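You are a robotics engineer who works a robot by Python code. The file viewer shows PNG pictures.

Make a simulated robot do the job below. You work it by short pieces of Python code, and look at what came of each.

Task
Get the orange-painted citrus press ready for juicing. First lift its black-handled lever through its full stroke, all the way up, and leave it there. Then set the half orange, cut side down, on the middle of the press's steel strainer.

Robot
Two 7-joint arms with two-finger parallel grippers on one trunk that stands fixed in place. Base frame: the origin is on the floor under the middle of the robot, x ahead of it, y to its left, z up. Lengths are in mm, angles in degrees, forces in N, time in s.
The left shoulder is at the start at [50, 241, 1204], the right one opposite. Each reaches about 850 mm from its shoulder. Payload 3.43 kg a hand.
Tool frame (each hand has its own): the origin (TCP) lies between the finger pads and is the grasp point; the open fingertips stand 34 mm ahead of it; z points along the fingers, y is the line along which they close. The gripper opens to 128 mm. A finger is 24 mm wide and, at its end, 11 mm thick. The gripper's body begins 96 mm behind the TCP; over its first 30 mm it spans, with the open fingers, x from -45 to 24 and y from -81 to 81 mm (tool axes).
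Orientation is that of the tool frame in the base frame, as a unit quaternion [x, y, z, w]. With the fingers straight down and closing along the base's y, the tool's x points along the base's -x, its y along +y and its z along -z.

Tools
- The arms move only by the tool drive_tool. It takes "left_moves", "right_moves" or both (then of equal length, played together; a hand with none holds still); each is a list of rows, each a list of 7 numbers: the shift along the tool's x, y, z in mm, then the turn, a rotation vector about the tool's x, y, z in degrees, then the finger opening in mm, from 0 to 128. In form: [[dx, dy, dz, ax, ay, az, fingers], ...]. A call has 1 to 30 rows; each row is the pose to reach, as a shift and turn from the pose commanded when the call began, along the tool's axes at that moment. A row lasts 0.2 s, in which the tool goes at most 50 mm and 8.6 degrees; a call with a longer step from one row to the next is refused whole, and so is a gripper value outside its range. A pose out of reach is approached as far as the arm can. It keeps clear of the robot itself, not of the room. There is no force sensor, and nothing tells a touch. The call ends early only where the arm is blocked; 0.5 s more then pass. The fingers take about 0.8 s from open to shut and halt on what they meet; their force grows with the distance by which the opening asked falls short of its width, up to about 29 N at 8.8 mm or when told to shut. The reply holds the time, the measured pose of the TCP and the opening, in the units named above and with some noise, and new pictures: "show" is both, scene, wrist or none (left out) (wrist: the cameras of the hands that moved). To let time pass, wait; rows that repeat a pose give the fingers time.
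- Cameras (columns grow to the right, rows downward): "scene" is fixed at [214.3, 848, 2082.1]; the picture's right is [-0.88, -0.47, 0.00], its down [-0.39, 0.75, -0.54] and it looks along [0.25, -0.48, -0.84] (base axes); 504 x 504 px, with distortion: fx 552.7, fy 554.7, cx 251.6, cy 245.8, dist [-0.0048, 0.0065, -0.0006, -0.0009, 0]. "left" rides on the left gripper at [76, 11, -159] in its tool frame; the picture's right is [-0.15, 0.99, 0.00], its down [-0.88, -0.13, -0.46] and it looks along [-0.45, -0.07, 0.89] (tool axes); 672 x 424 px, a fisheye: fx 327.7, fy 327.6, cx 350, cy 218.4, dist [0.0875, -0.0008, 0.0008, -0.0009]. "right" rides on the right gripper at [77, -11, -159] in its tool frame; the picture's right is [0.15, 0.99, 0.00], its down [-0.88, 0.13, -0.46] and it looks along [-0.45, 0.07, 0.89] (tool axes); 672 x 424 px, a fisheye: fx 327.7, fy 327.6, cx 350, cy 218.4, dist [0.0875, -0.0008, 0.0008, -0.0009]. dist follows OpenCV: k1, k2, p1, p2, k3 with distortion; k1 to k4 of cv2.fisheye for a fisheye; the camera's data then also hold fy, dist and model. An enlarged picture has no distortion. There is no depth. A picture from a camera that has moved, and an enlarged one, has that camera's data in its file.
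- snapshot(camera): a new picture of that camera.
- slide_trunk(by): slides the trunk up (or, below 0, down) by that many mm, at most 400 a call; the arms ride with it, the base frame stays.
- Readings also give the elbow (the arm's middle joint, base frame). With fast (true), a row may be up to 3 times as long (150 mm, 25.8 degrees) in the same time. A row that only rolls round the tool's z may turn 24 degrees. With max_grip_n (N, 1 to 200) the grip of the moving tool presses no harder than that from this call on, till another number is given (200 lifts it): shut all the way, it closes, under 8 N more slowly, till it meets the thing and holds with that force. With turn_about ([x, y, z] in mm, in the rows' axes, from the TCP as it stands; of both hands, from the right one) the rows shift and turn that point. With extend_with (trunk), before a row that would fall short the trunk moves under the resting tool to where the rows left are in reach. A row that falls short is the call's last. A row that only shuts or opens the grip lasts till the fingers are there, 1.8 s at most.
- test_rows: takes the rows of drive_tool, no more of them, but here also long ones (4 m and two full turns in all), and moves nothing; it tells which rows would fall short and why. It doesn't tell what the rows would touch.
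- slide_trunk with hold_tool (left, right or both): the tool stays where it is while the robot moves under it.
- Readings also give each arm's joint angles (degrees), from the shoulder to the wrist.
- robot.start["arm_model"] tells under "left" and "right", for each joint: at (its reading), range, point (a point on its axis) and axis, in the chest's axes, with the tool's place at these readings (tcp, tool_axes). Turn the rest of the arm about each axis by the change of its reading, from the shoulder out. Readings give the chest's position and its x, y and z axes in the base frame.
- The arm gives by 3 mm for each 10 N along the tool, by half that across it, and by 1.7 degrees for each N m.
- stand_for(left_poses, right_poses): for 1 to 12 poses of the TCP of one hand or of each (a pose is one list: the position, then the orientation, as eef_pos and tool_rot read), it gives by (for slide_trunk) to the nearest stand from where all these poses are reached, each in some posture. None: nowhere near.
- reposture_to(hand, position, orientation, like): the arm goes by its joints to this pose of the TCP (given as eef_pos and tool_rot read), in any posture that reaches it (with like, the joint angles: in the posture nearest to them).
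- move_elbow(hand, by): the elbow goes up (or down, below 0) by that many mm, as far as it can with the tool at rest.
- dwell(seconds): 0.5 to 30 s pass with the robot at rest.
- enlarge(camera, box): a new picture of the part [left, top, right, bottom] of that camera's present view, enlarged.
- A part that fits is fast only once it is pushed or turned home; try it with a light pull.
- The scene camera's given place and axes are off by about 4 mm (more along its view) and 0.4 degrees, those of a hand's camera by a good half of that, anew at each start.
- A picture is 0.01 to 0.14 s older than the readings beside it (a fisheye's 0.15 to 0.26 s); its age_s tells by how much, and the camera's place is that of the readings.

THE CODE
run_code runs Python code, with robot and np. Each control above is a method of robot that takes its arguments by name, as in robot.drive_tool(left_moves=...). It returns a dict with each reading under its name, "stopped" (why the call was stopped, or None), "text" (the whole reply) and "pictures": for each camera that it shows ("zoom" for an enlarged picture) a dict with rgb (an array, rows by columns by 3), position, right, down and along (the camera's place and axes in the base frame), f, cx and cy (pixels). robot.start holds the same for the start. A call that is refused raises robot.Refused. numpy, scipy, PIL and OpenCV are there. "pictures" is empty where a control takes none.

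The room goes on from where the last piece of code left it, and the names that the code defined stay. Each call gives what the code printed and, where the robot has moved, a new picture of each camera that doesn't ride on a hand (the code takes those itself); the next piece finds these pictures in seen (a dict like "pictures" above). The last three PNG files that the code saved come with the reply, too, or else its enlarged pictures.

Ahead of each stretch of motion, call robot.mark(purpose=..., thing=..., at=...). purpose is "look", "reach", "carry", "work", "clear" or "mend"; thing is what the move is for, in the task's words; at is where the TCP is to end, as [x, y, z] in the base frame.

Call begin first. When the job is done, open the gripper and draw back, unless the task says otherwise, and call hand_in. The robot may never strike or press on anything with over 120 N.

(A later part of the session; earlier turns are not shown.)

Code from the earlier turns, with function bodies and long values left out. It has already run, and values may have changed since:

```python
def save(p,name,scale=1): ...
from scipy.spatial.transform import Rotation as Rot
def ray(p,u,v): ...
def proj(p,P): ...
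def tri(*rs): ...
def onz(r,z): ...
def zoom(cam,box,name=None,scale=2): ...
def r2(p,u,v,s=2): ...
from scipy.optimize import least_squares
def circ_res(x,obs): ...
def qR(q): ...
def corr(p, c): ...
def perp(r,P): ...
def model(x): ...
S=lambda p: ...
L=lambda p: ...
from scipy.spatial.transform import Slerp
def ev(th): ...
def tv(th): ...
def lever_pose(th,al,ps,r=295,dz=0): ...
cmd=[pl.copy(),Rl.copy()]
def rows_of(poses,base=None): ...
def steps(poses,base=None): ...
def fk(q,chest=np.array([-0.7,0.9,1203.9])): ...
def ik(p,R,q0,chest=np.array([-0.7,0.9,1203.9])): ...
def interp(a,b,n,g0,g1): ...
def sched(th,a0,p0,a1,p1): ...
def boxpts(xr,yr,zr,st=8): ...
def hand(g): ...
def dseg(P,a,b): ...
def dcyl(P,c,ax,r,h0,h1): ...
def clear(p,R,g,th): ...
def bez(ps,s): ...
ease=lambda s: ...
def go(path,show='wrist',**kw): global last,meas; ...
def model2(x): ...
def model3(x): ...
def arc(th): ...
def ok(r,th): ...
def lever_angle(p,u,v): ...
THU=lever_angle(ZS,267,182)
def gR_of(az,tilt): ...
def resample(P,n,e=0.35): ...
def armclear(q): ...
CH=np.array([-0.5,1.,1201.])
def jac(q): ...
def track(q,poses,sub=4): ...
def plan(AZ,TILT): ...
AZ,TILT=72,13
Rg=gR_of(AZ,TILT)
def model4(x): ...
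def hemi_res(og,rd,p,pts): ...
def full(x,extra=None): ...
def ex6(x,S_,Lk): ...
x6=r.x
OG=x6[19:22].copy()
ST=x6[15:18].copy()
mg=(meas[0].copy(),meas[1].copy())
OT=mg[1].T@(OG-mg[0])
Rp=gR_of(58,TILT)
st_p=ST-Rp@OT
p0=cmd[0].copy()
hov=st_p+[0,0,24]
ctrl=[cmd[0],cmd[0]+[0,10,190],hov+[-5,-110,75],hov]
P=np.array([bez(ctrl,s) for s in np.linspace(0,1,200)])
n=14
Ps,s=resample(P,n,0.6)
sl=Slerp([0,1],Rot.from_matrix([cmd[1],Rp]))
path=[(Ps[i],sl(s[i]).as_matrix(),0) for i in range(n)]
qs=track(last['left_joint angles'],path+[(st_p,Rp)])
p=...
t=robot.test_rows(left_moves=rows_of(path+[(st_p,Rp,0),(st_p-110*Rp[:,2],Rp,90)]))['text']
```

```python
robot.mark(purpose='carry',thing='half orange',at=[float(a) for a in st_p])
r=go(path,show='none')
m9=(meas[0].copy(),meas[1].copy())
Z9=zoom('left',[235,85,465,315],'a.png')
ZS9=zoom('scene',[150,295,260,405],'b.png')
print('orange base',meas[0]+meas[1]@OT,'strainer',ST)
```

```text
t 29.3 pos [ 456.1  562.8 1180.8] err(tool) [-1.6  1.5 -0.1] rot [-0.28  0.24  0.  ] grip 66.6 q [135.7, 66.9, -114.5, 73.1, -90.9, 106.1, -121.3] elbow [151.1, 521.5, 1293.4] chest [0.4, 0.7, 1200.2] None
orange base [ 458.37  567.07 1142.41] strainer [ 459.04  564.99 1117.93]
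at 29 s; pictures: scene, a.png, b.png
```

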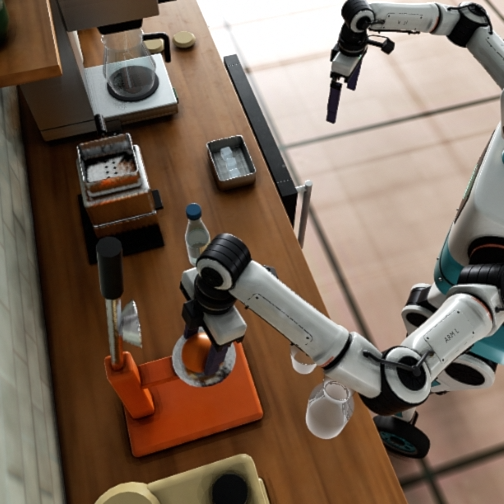

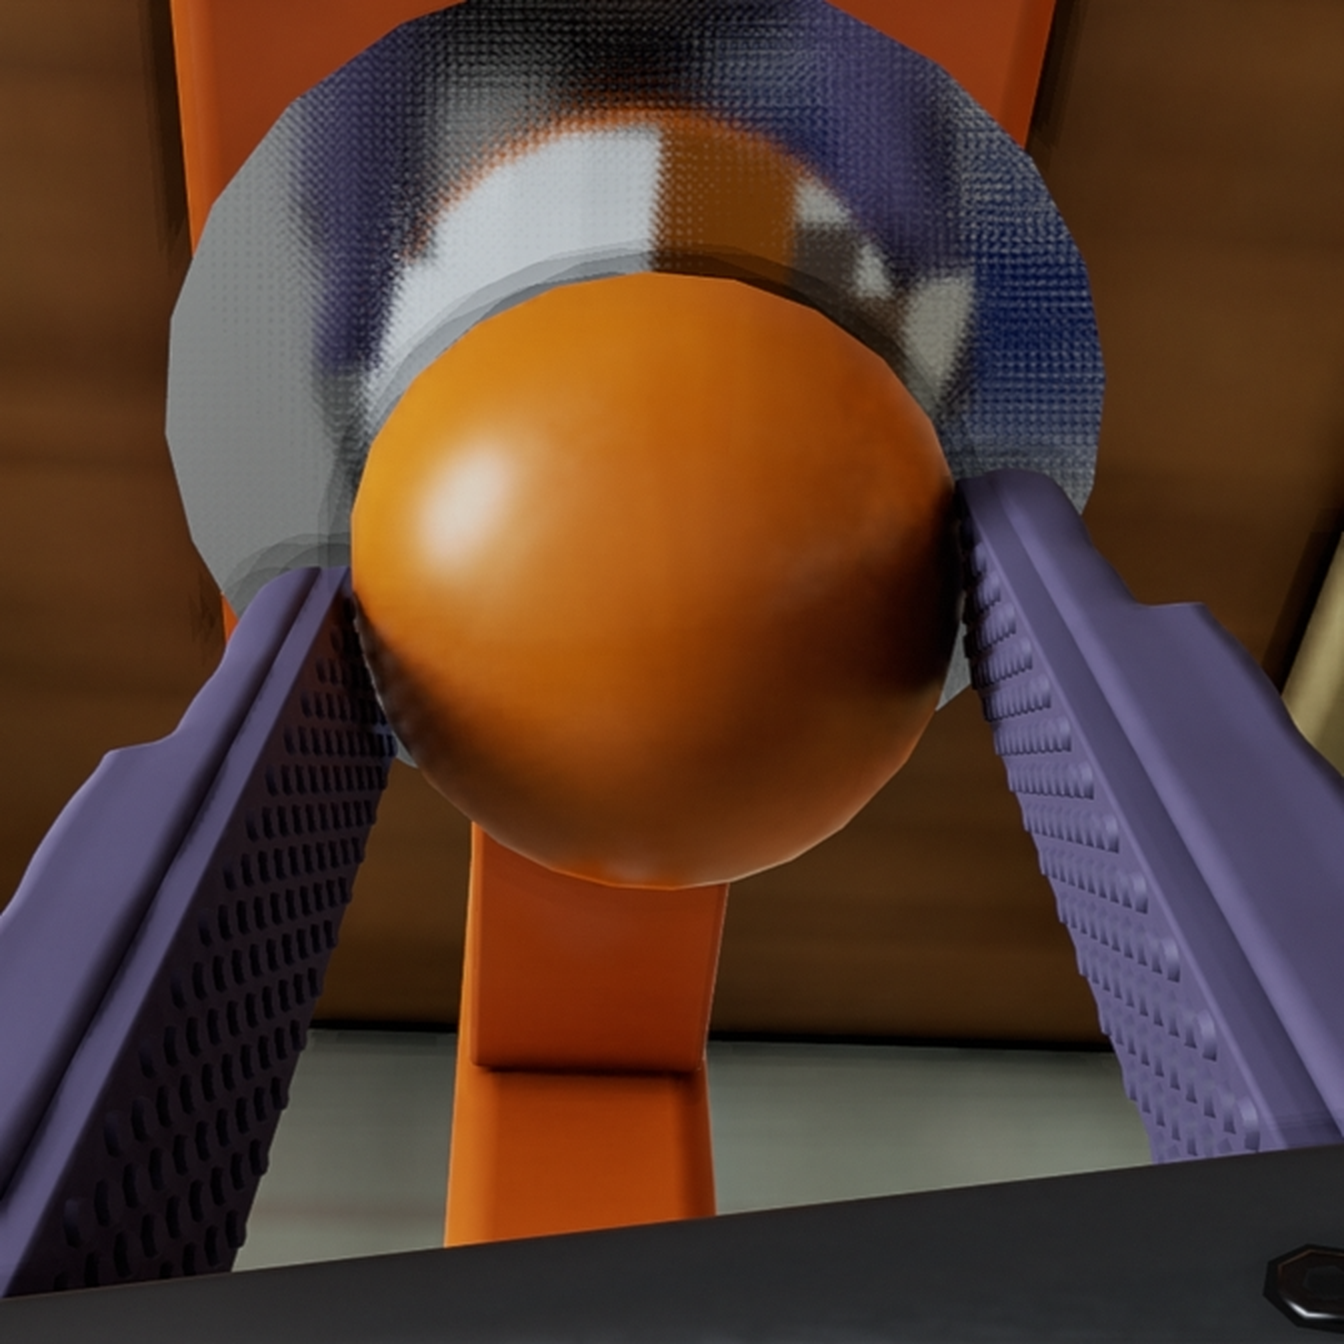

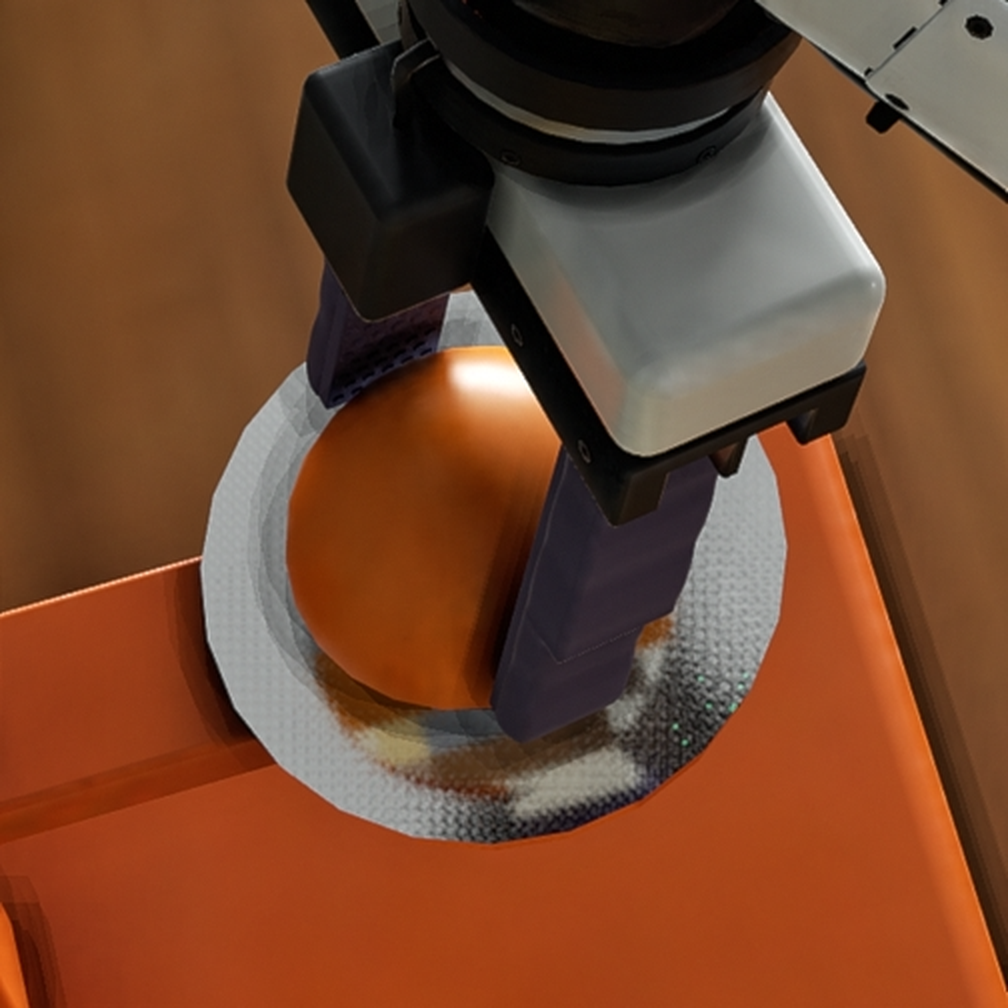

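```python
s9=[(222,598),(188,545),(166,430),(172,320),(214,206),(291,105),(400,27),(940,62),(1032,155),(1088,268),(1106,380),(1094,485),(942,707),(412,767)]
sS9=[(305,364),(246,427),(212,495),(201,565),(210,640),(236,708),(280,768),(338,812),(410,837),(490,843),(565,833),(640,800),(704,750),(752,685),(781,615),(787,545),(775,475)]
def ex9(x,S_,Lk):
    return np.r_[ex6(x,S_,Lk),np.array(circ_res(x[15:19],[(Lk(5)(Z9),s9)]))/.4,np.array(circ_res(x[15:19],[(S_(ZS9),sS9)]))/.8]
r=least_squares(full,np.r_[x6,np.zeros(6)],args=(ex9,));x9=r.x
print('cs',x9[:6],'cl',x9[6:12]);print(x9[33:].reshape(-1,6));print('strainer',x9[15:19],'orange',x9[19:23],r.cost)
cov=np.linalg.inv(r.jac.T@r.jac);print(np.sqrt(np.diag(cov))[15:23])
cs,cl=x9[:6].copy(),x9[6:12].copy()
for z in (1115,1118,1121):
    rr=least_squares(lambda x:circ_res(np.array([x[0],x[1],z,x[2]]),[(L(Z9),s9)]),[460,565,58]);print(z,rr.x)
OT=mg[1].T@(x9[19:22]-mg[0]);print('orange base',m9[0]+m9[1]@OT)
o9=[(650,271),(735,280),(820,314),(885,360),(935,425),(560,286),(478,322),(412,376),(370,443)]
zb=(m9[0]+m9[1]@OT)[2]
print(least_squares(lambda x:circ_res(np.array([x[0],x[1],zb,37]),[(L(Z9),o9)]),[460,565]).x)
```

```text
cs [ 0.76  4.63 -4.56 -0.24  0.09 -0.43] cl [0.25 0.97 1.31 0.33 0.27 0.15]
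[[-0.63 -0.7   0.48 -0.02 -0.1  -0.18]
 [ 0.01 -0.21 -0.28 -0.11 -0.21 -0.14]
 [-0.71  0.06 -1.05  0.42  0.17  0.37]
 [-0.15  0.03  0.04 -0.01 -0.04 -0.01]
 [-0.02  0.56  0.18 -0.08 -0.   -0.  ]
 [-0.41  0.26  0.83 -0.06 -0.04  0.01]]
strainer [ 458.34  564.57 1118.34   58.63] orange [458.12 236.85 920.27  36.98] 75.65771415870192
[0.6  0.61 0.89 0.2  0.45 0.42 0.91 0.15]
1115 [458.52 565.85  59.81]
1118 [457.5  564.52  58.93]
1121 [456.48 563.19  58.04]
orange base [ 458.27  567.31 1142.46]
[457.84 566.46]
at 29 s; pictures: none, as the robot has not moved
```

```python
ST=x9[15:18].copy()
d=np.array([0.1,-2.3,-24.8]);p0=cmd[0].copy()
robot.mark(purpose='carry',thing='half orange',at=[float(a) for a in p0+d])
r=go([(p0+d*np.array([min(1,s*1.3),min(1,s*1.3),s]),Rp,0) for s in (.35,.7,.9,1)],show='none')
Z10=zoom('left',[235,85,465,315],'a.png')
ZS10=zoom('scene',[150,295,260,405],'b.png')
print('orange base',meas[0]+meas[1]@OT,'strainer',ST)
```

```text
t 30.2 pos [ 456.7  556.9 1158.1] err(tool) [ 0.6 -0.9 -2.8] rot [-0.29 -0.02 -0.15] grip 66.6 q [135.5, 68.9, -116.9, 77.2, -90.7, 103.2, -118.9] elbow [147.6, 526.2, 1288.3] chest [0.2, 0.4, 1200.9] None
orange base [ 458.96  561.55 1119.79] strainer [ 458.34  564.57 1118.34]
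at 30 s; pictures: scene, a.png, b.png
```

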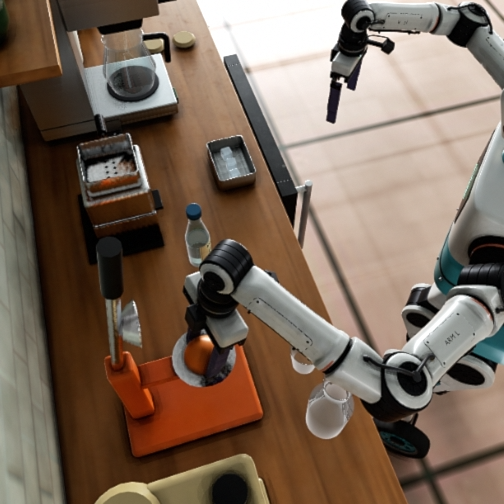

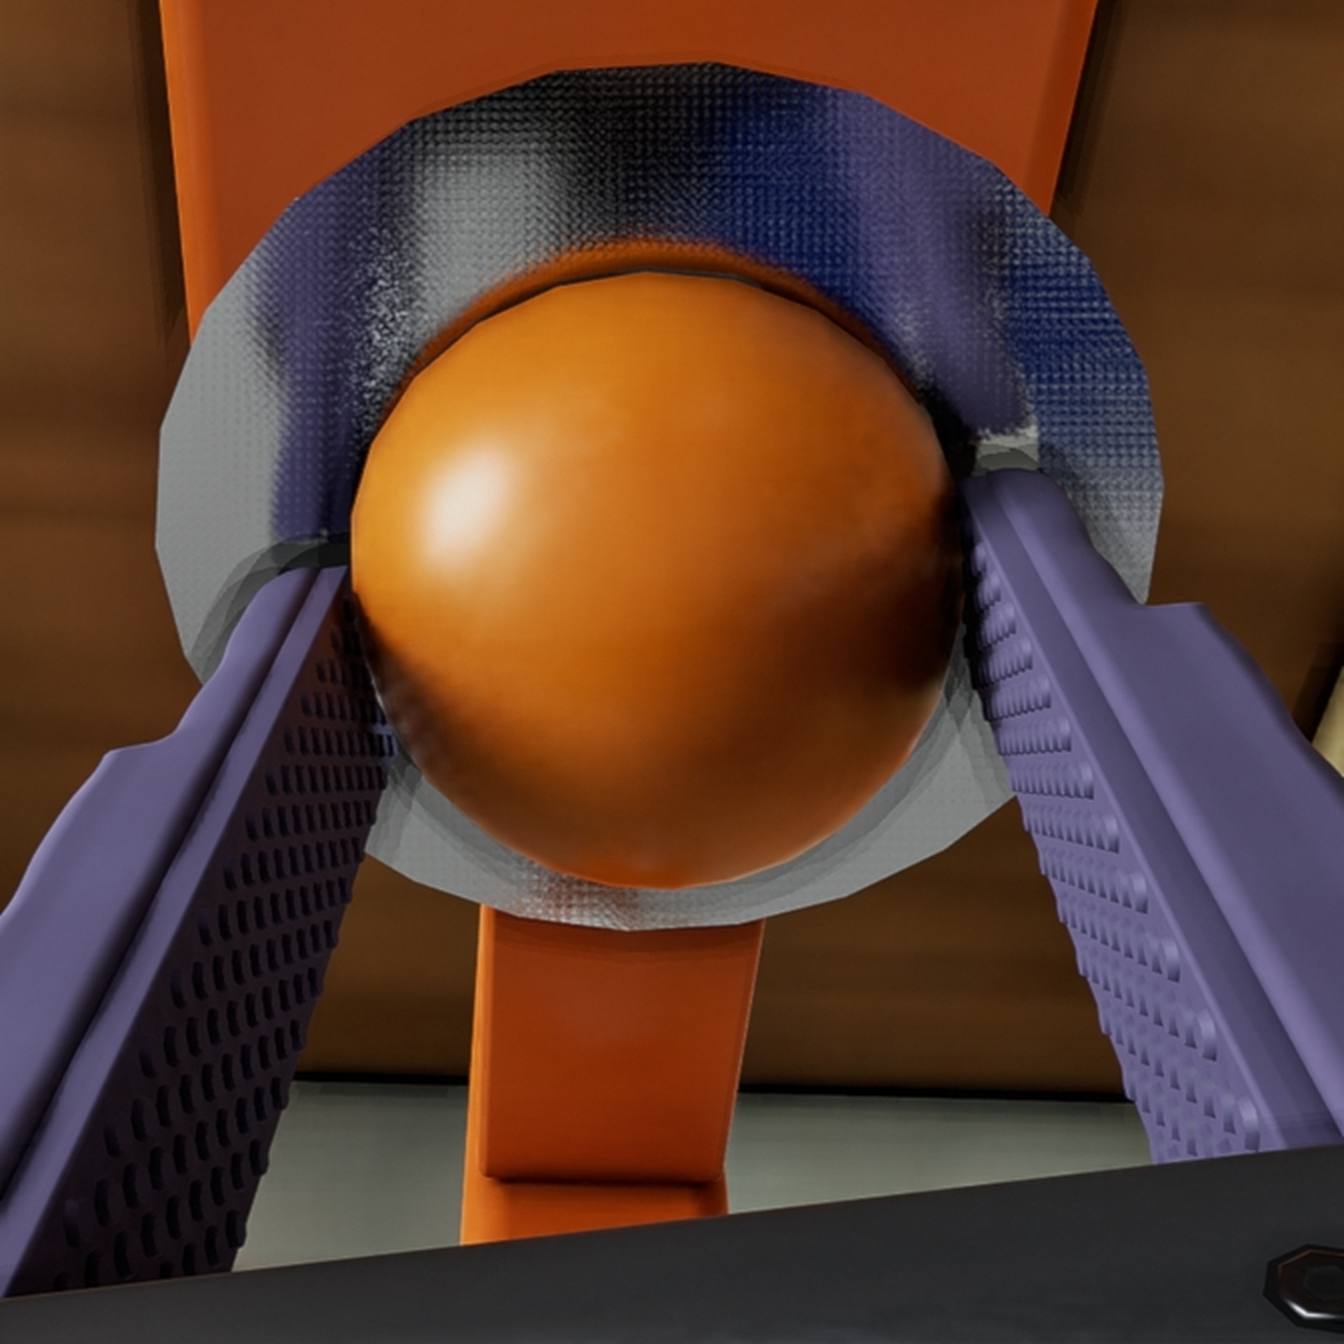

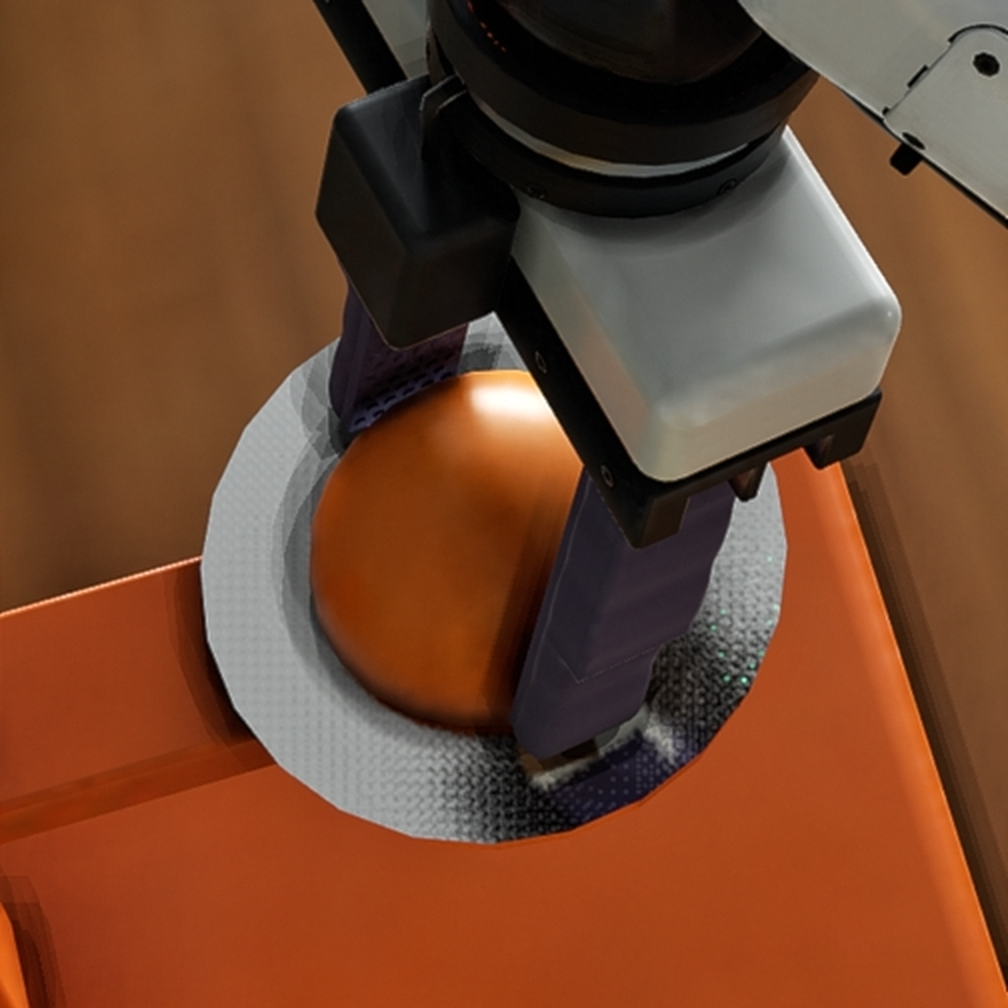

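```python
s10=[(200,682),(178,635),(156,545),(162,428),(208,308),(292,203),(412,122),(555,72),(716,62),(865,94),(992,162),(1086,257),(1146,372),(1164,490),(1148,595),(1015,797),(945,848),(845,896),(740,924),(632,931),(530,918),(435,888),(370,853)]
a=least_squares(lambda x:circ_res(np.array([x[0],x[1],ST[2],x[2]]),[(L(Z10),s10)]),[460,565,58]).x
for z in (ST[2],ST[2]+1.5):
    b=least_squares(lambda x:circ_res(np.array([x[0],x[1],z,37]),[(L(Z10),o9)]),[460,565]).x;print(a,b,b-a[:2])
oS=[(310,565),(317,612),(338,658),(372,694),(415,720),(465,733)]
a=least_squares(lambda x:circ_res(np.array([x[0],x[1],ST[2],x[2]]),[(S(ZS10),sS9)]),[460,565,58]).x
b=least_squares(lambda x:circ_res(np.array([x[0],x[1],ST[2],37]),[(S(ZS10),oS)]),[460,565]).x;print(a,b,b-a[:2])
```

```text
[457.12 563.22  58.61] [458.04 562.57] [ 0.92 -0.65]
[457.12 563.22  58.61] [457.7  562.09] [ 0.58 -1.13]
[458.53 564.7   58.56] [458.6  564.05] [ 0.07 -0.65]
at 30 s; pictures: none, as the robot has not moved
```

```python
p0=cmd[0]+[0,0.5,-1.0]
Re=gR_of(58,24)
end=np.array([400,465,1245.])
ctrl=[p0,p0-75*Rp[:,2],end+[20,35,-5],end]
P=np.array([bez(ctrl,s) for s in np.linspace(0,1,200)]);Ps,s=resample(P,7,0.7)
sl=Slerp([0,1],Rot.from_matrix([Rp,Re]))
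out=[(Ps[i],sl(s[i]**2).as_matrix(),min(110,94+3*i)) for i in range(7)]
rel=[(p0,Rp,70),(p0,Rp,92)]
print(steps(rel+out),[clear(*a,THU) for a in out],[armclear(q) for q in track(last['left_joint angles'],out)])
t=robot.test_rows(left_moves=rows_of(rel+out))['text'];print(t)
if t.startswith('every'):
    robot.mark(purpose='clear',thing='half orange',at=[float(a) for a in end])
    r=go(rel+out,show='none')
    ZS=zoom('scene',[40,200,300,460],'a.png')
    ZS11=zoom('scene',[150,295,260,405],'b.png')
    L6=robot.snapshot(camera='left')['pictures']['left'];save(L6,'l1.png',2)
```

```text
[(1.1, 0.0), (0.0, 0.0), (11.9, 0.1), (21.5, 0.5), (28.1, 1.2), (30.4, 2.2), (28.1, 2.8), (21.5, 2.6), (11.9, 1.6)] [{'cup': 56, 'strainer': 7}, {'cup': 60, 'strainer': 27}, {'strainer': 50}, {}, {}, {}, {}] [81, 87, 93, 98, 101, 103, 104]
every row is in reach
t 33.6 pos [ 400.7  464.7 1245.7] err(tool) [-0.4 -0.8 -0.6] rot [-0.14  0.17 -0.08] grip 110.1 q [150.3, 67.0, -114.5, 99.9, -88.2, 115.9, -99.3] elbow [126.1, 519.1, 1318.4] chest [0.4, 0.6, 1200.0] None
at 34 s; pictures: scene, a.png, b.png, l1.png
```

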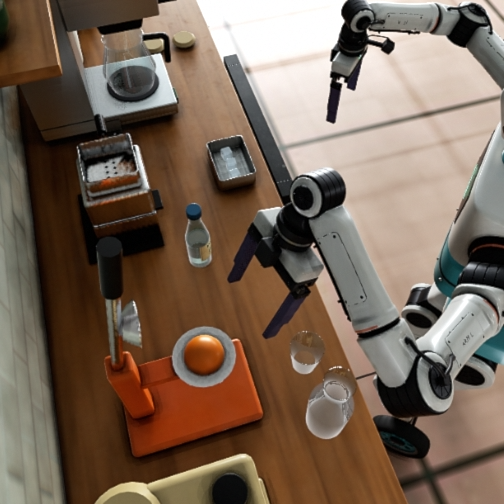

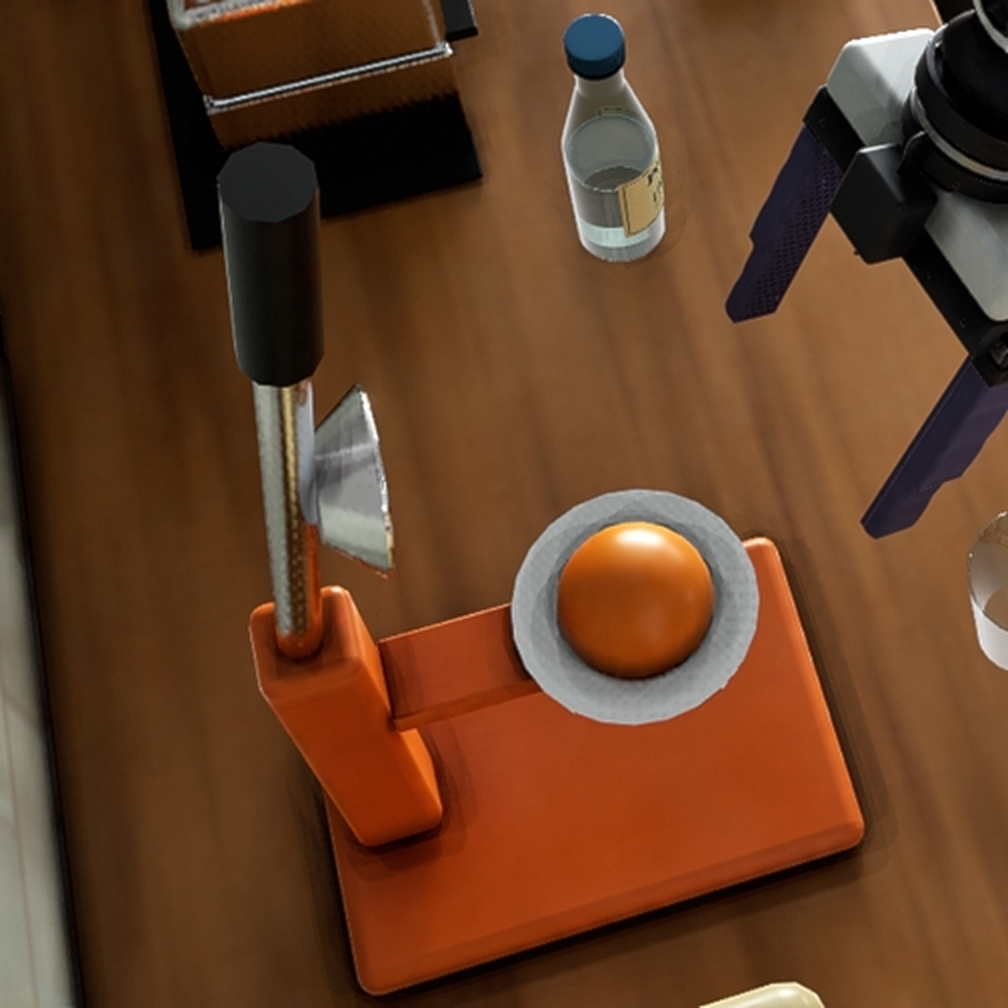

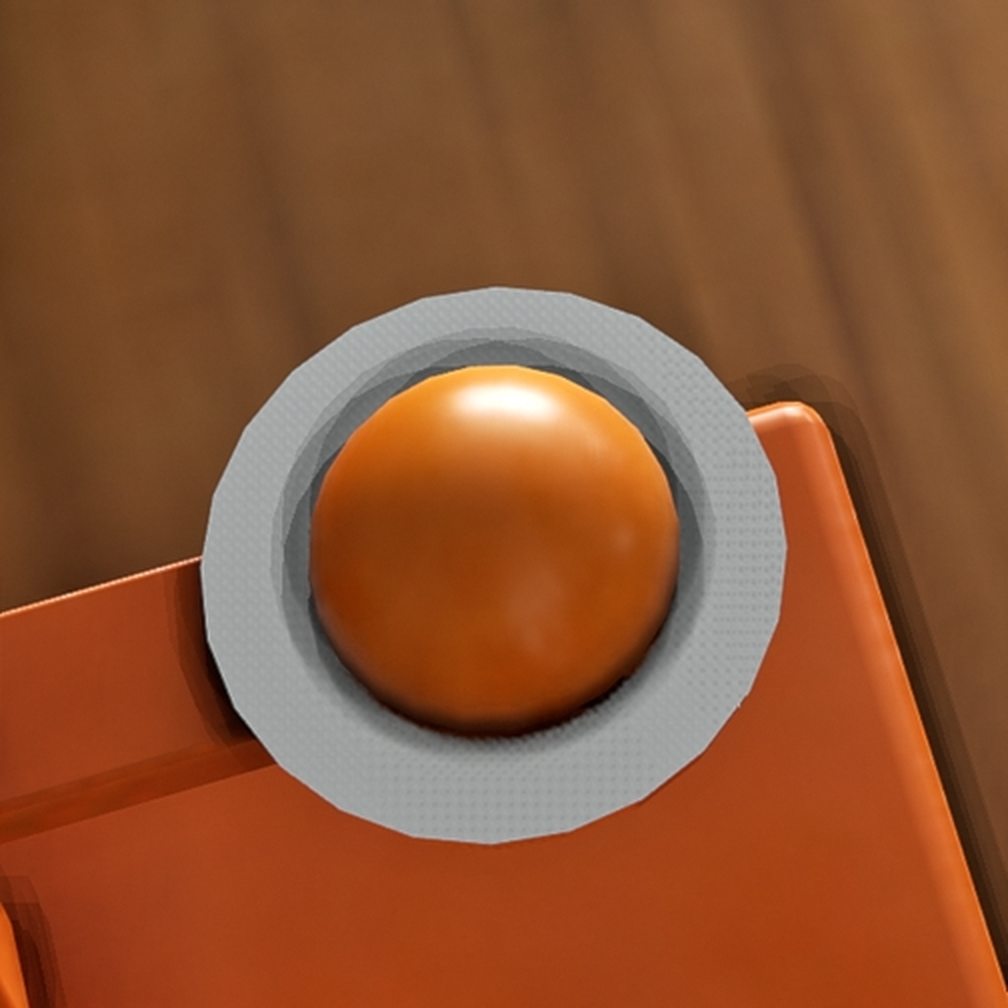

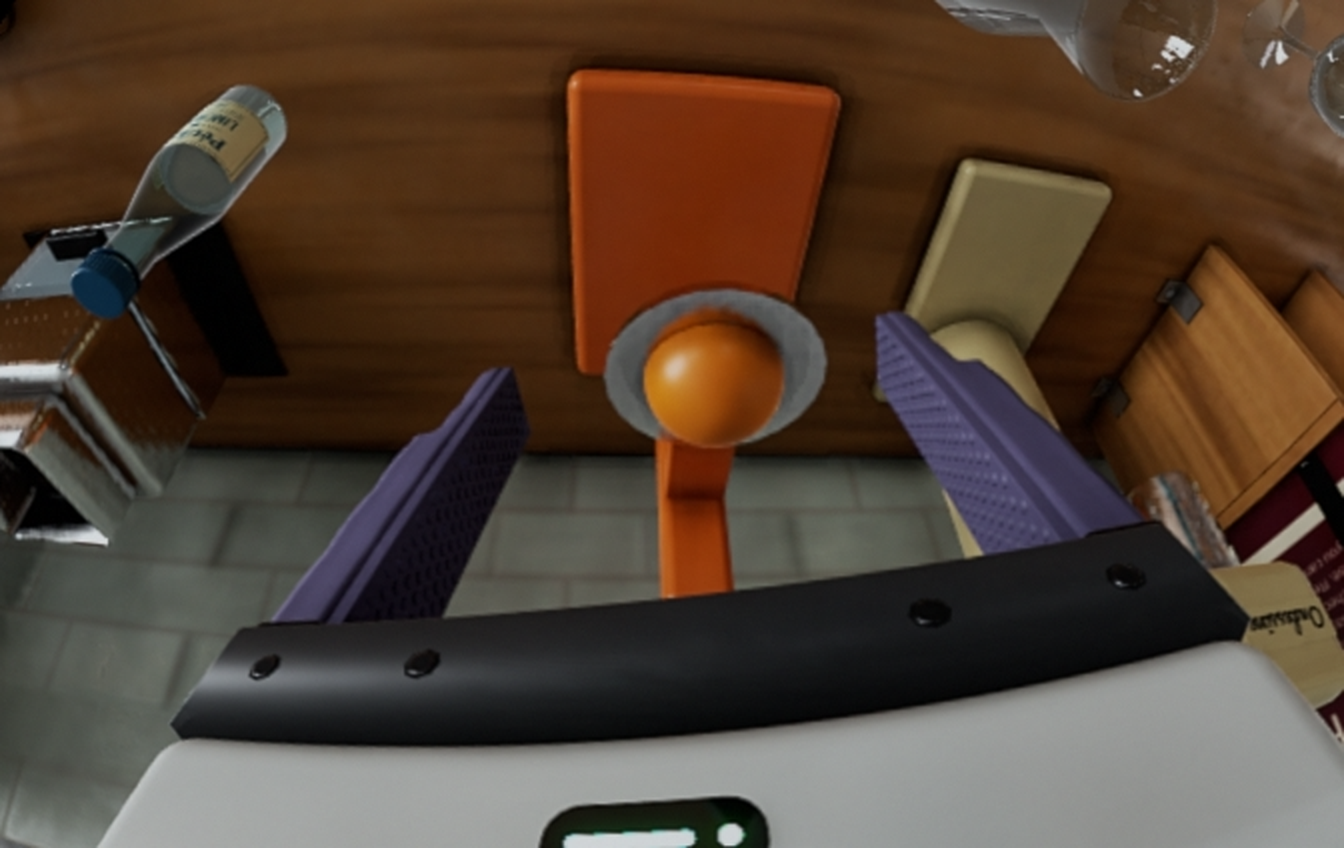

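Request:
hand_in()

```text
Handed in.
```

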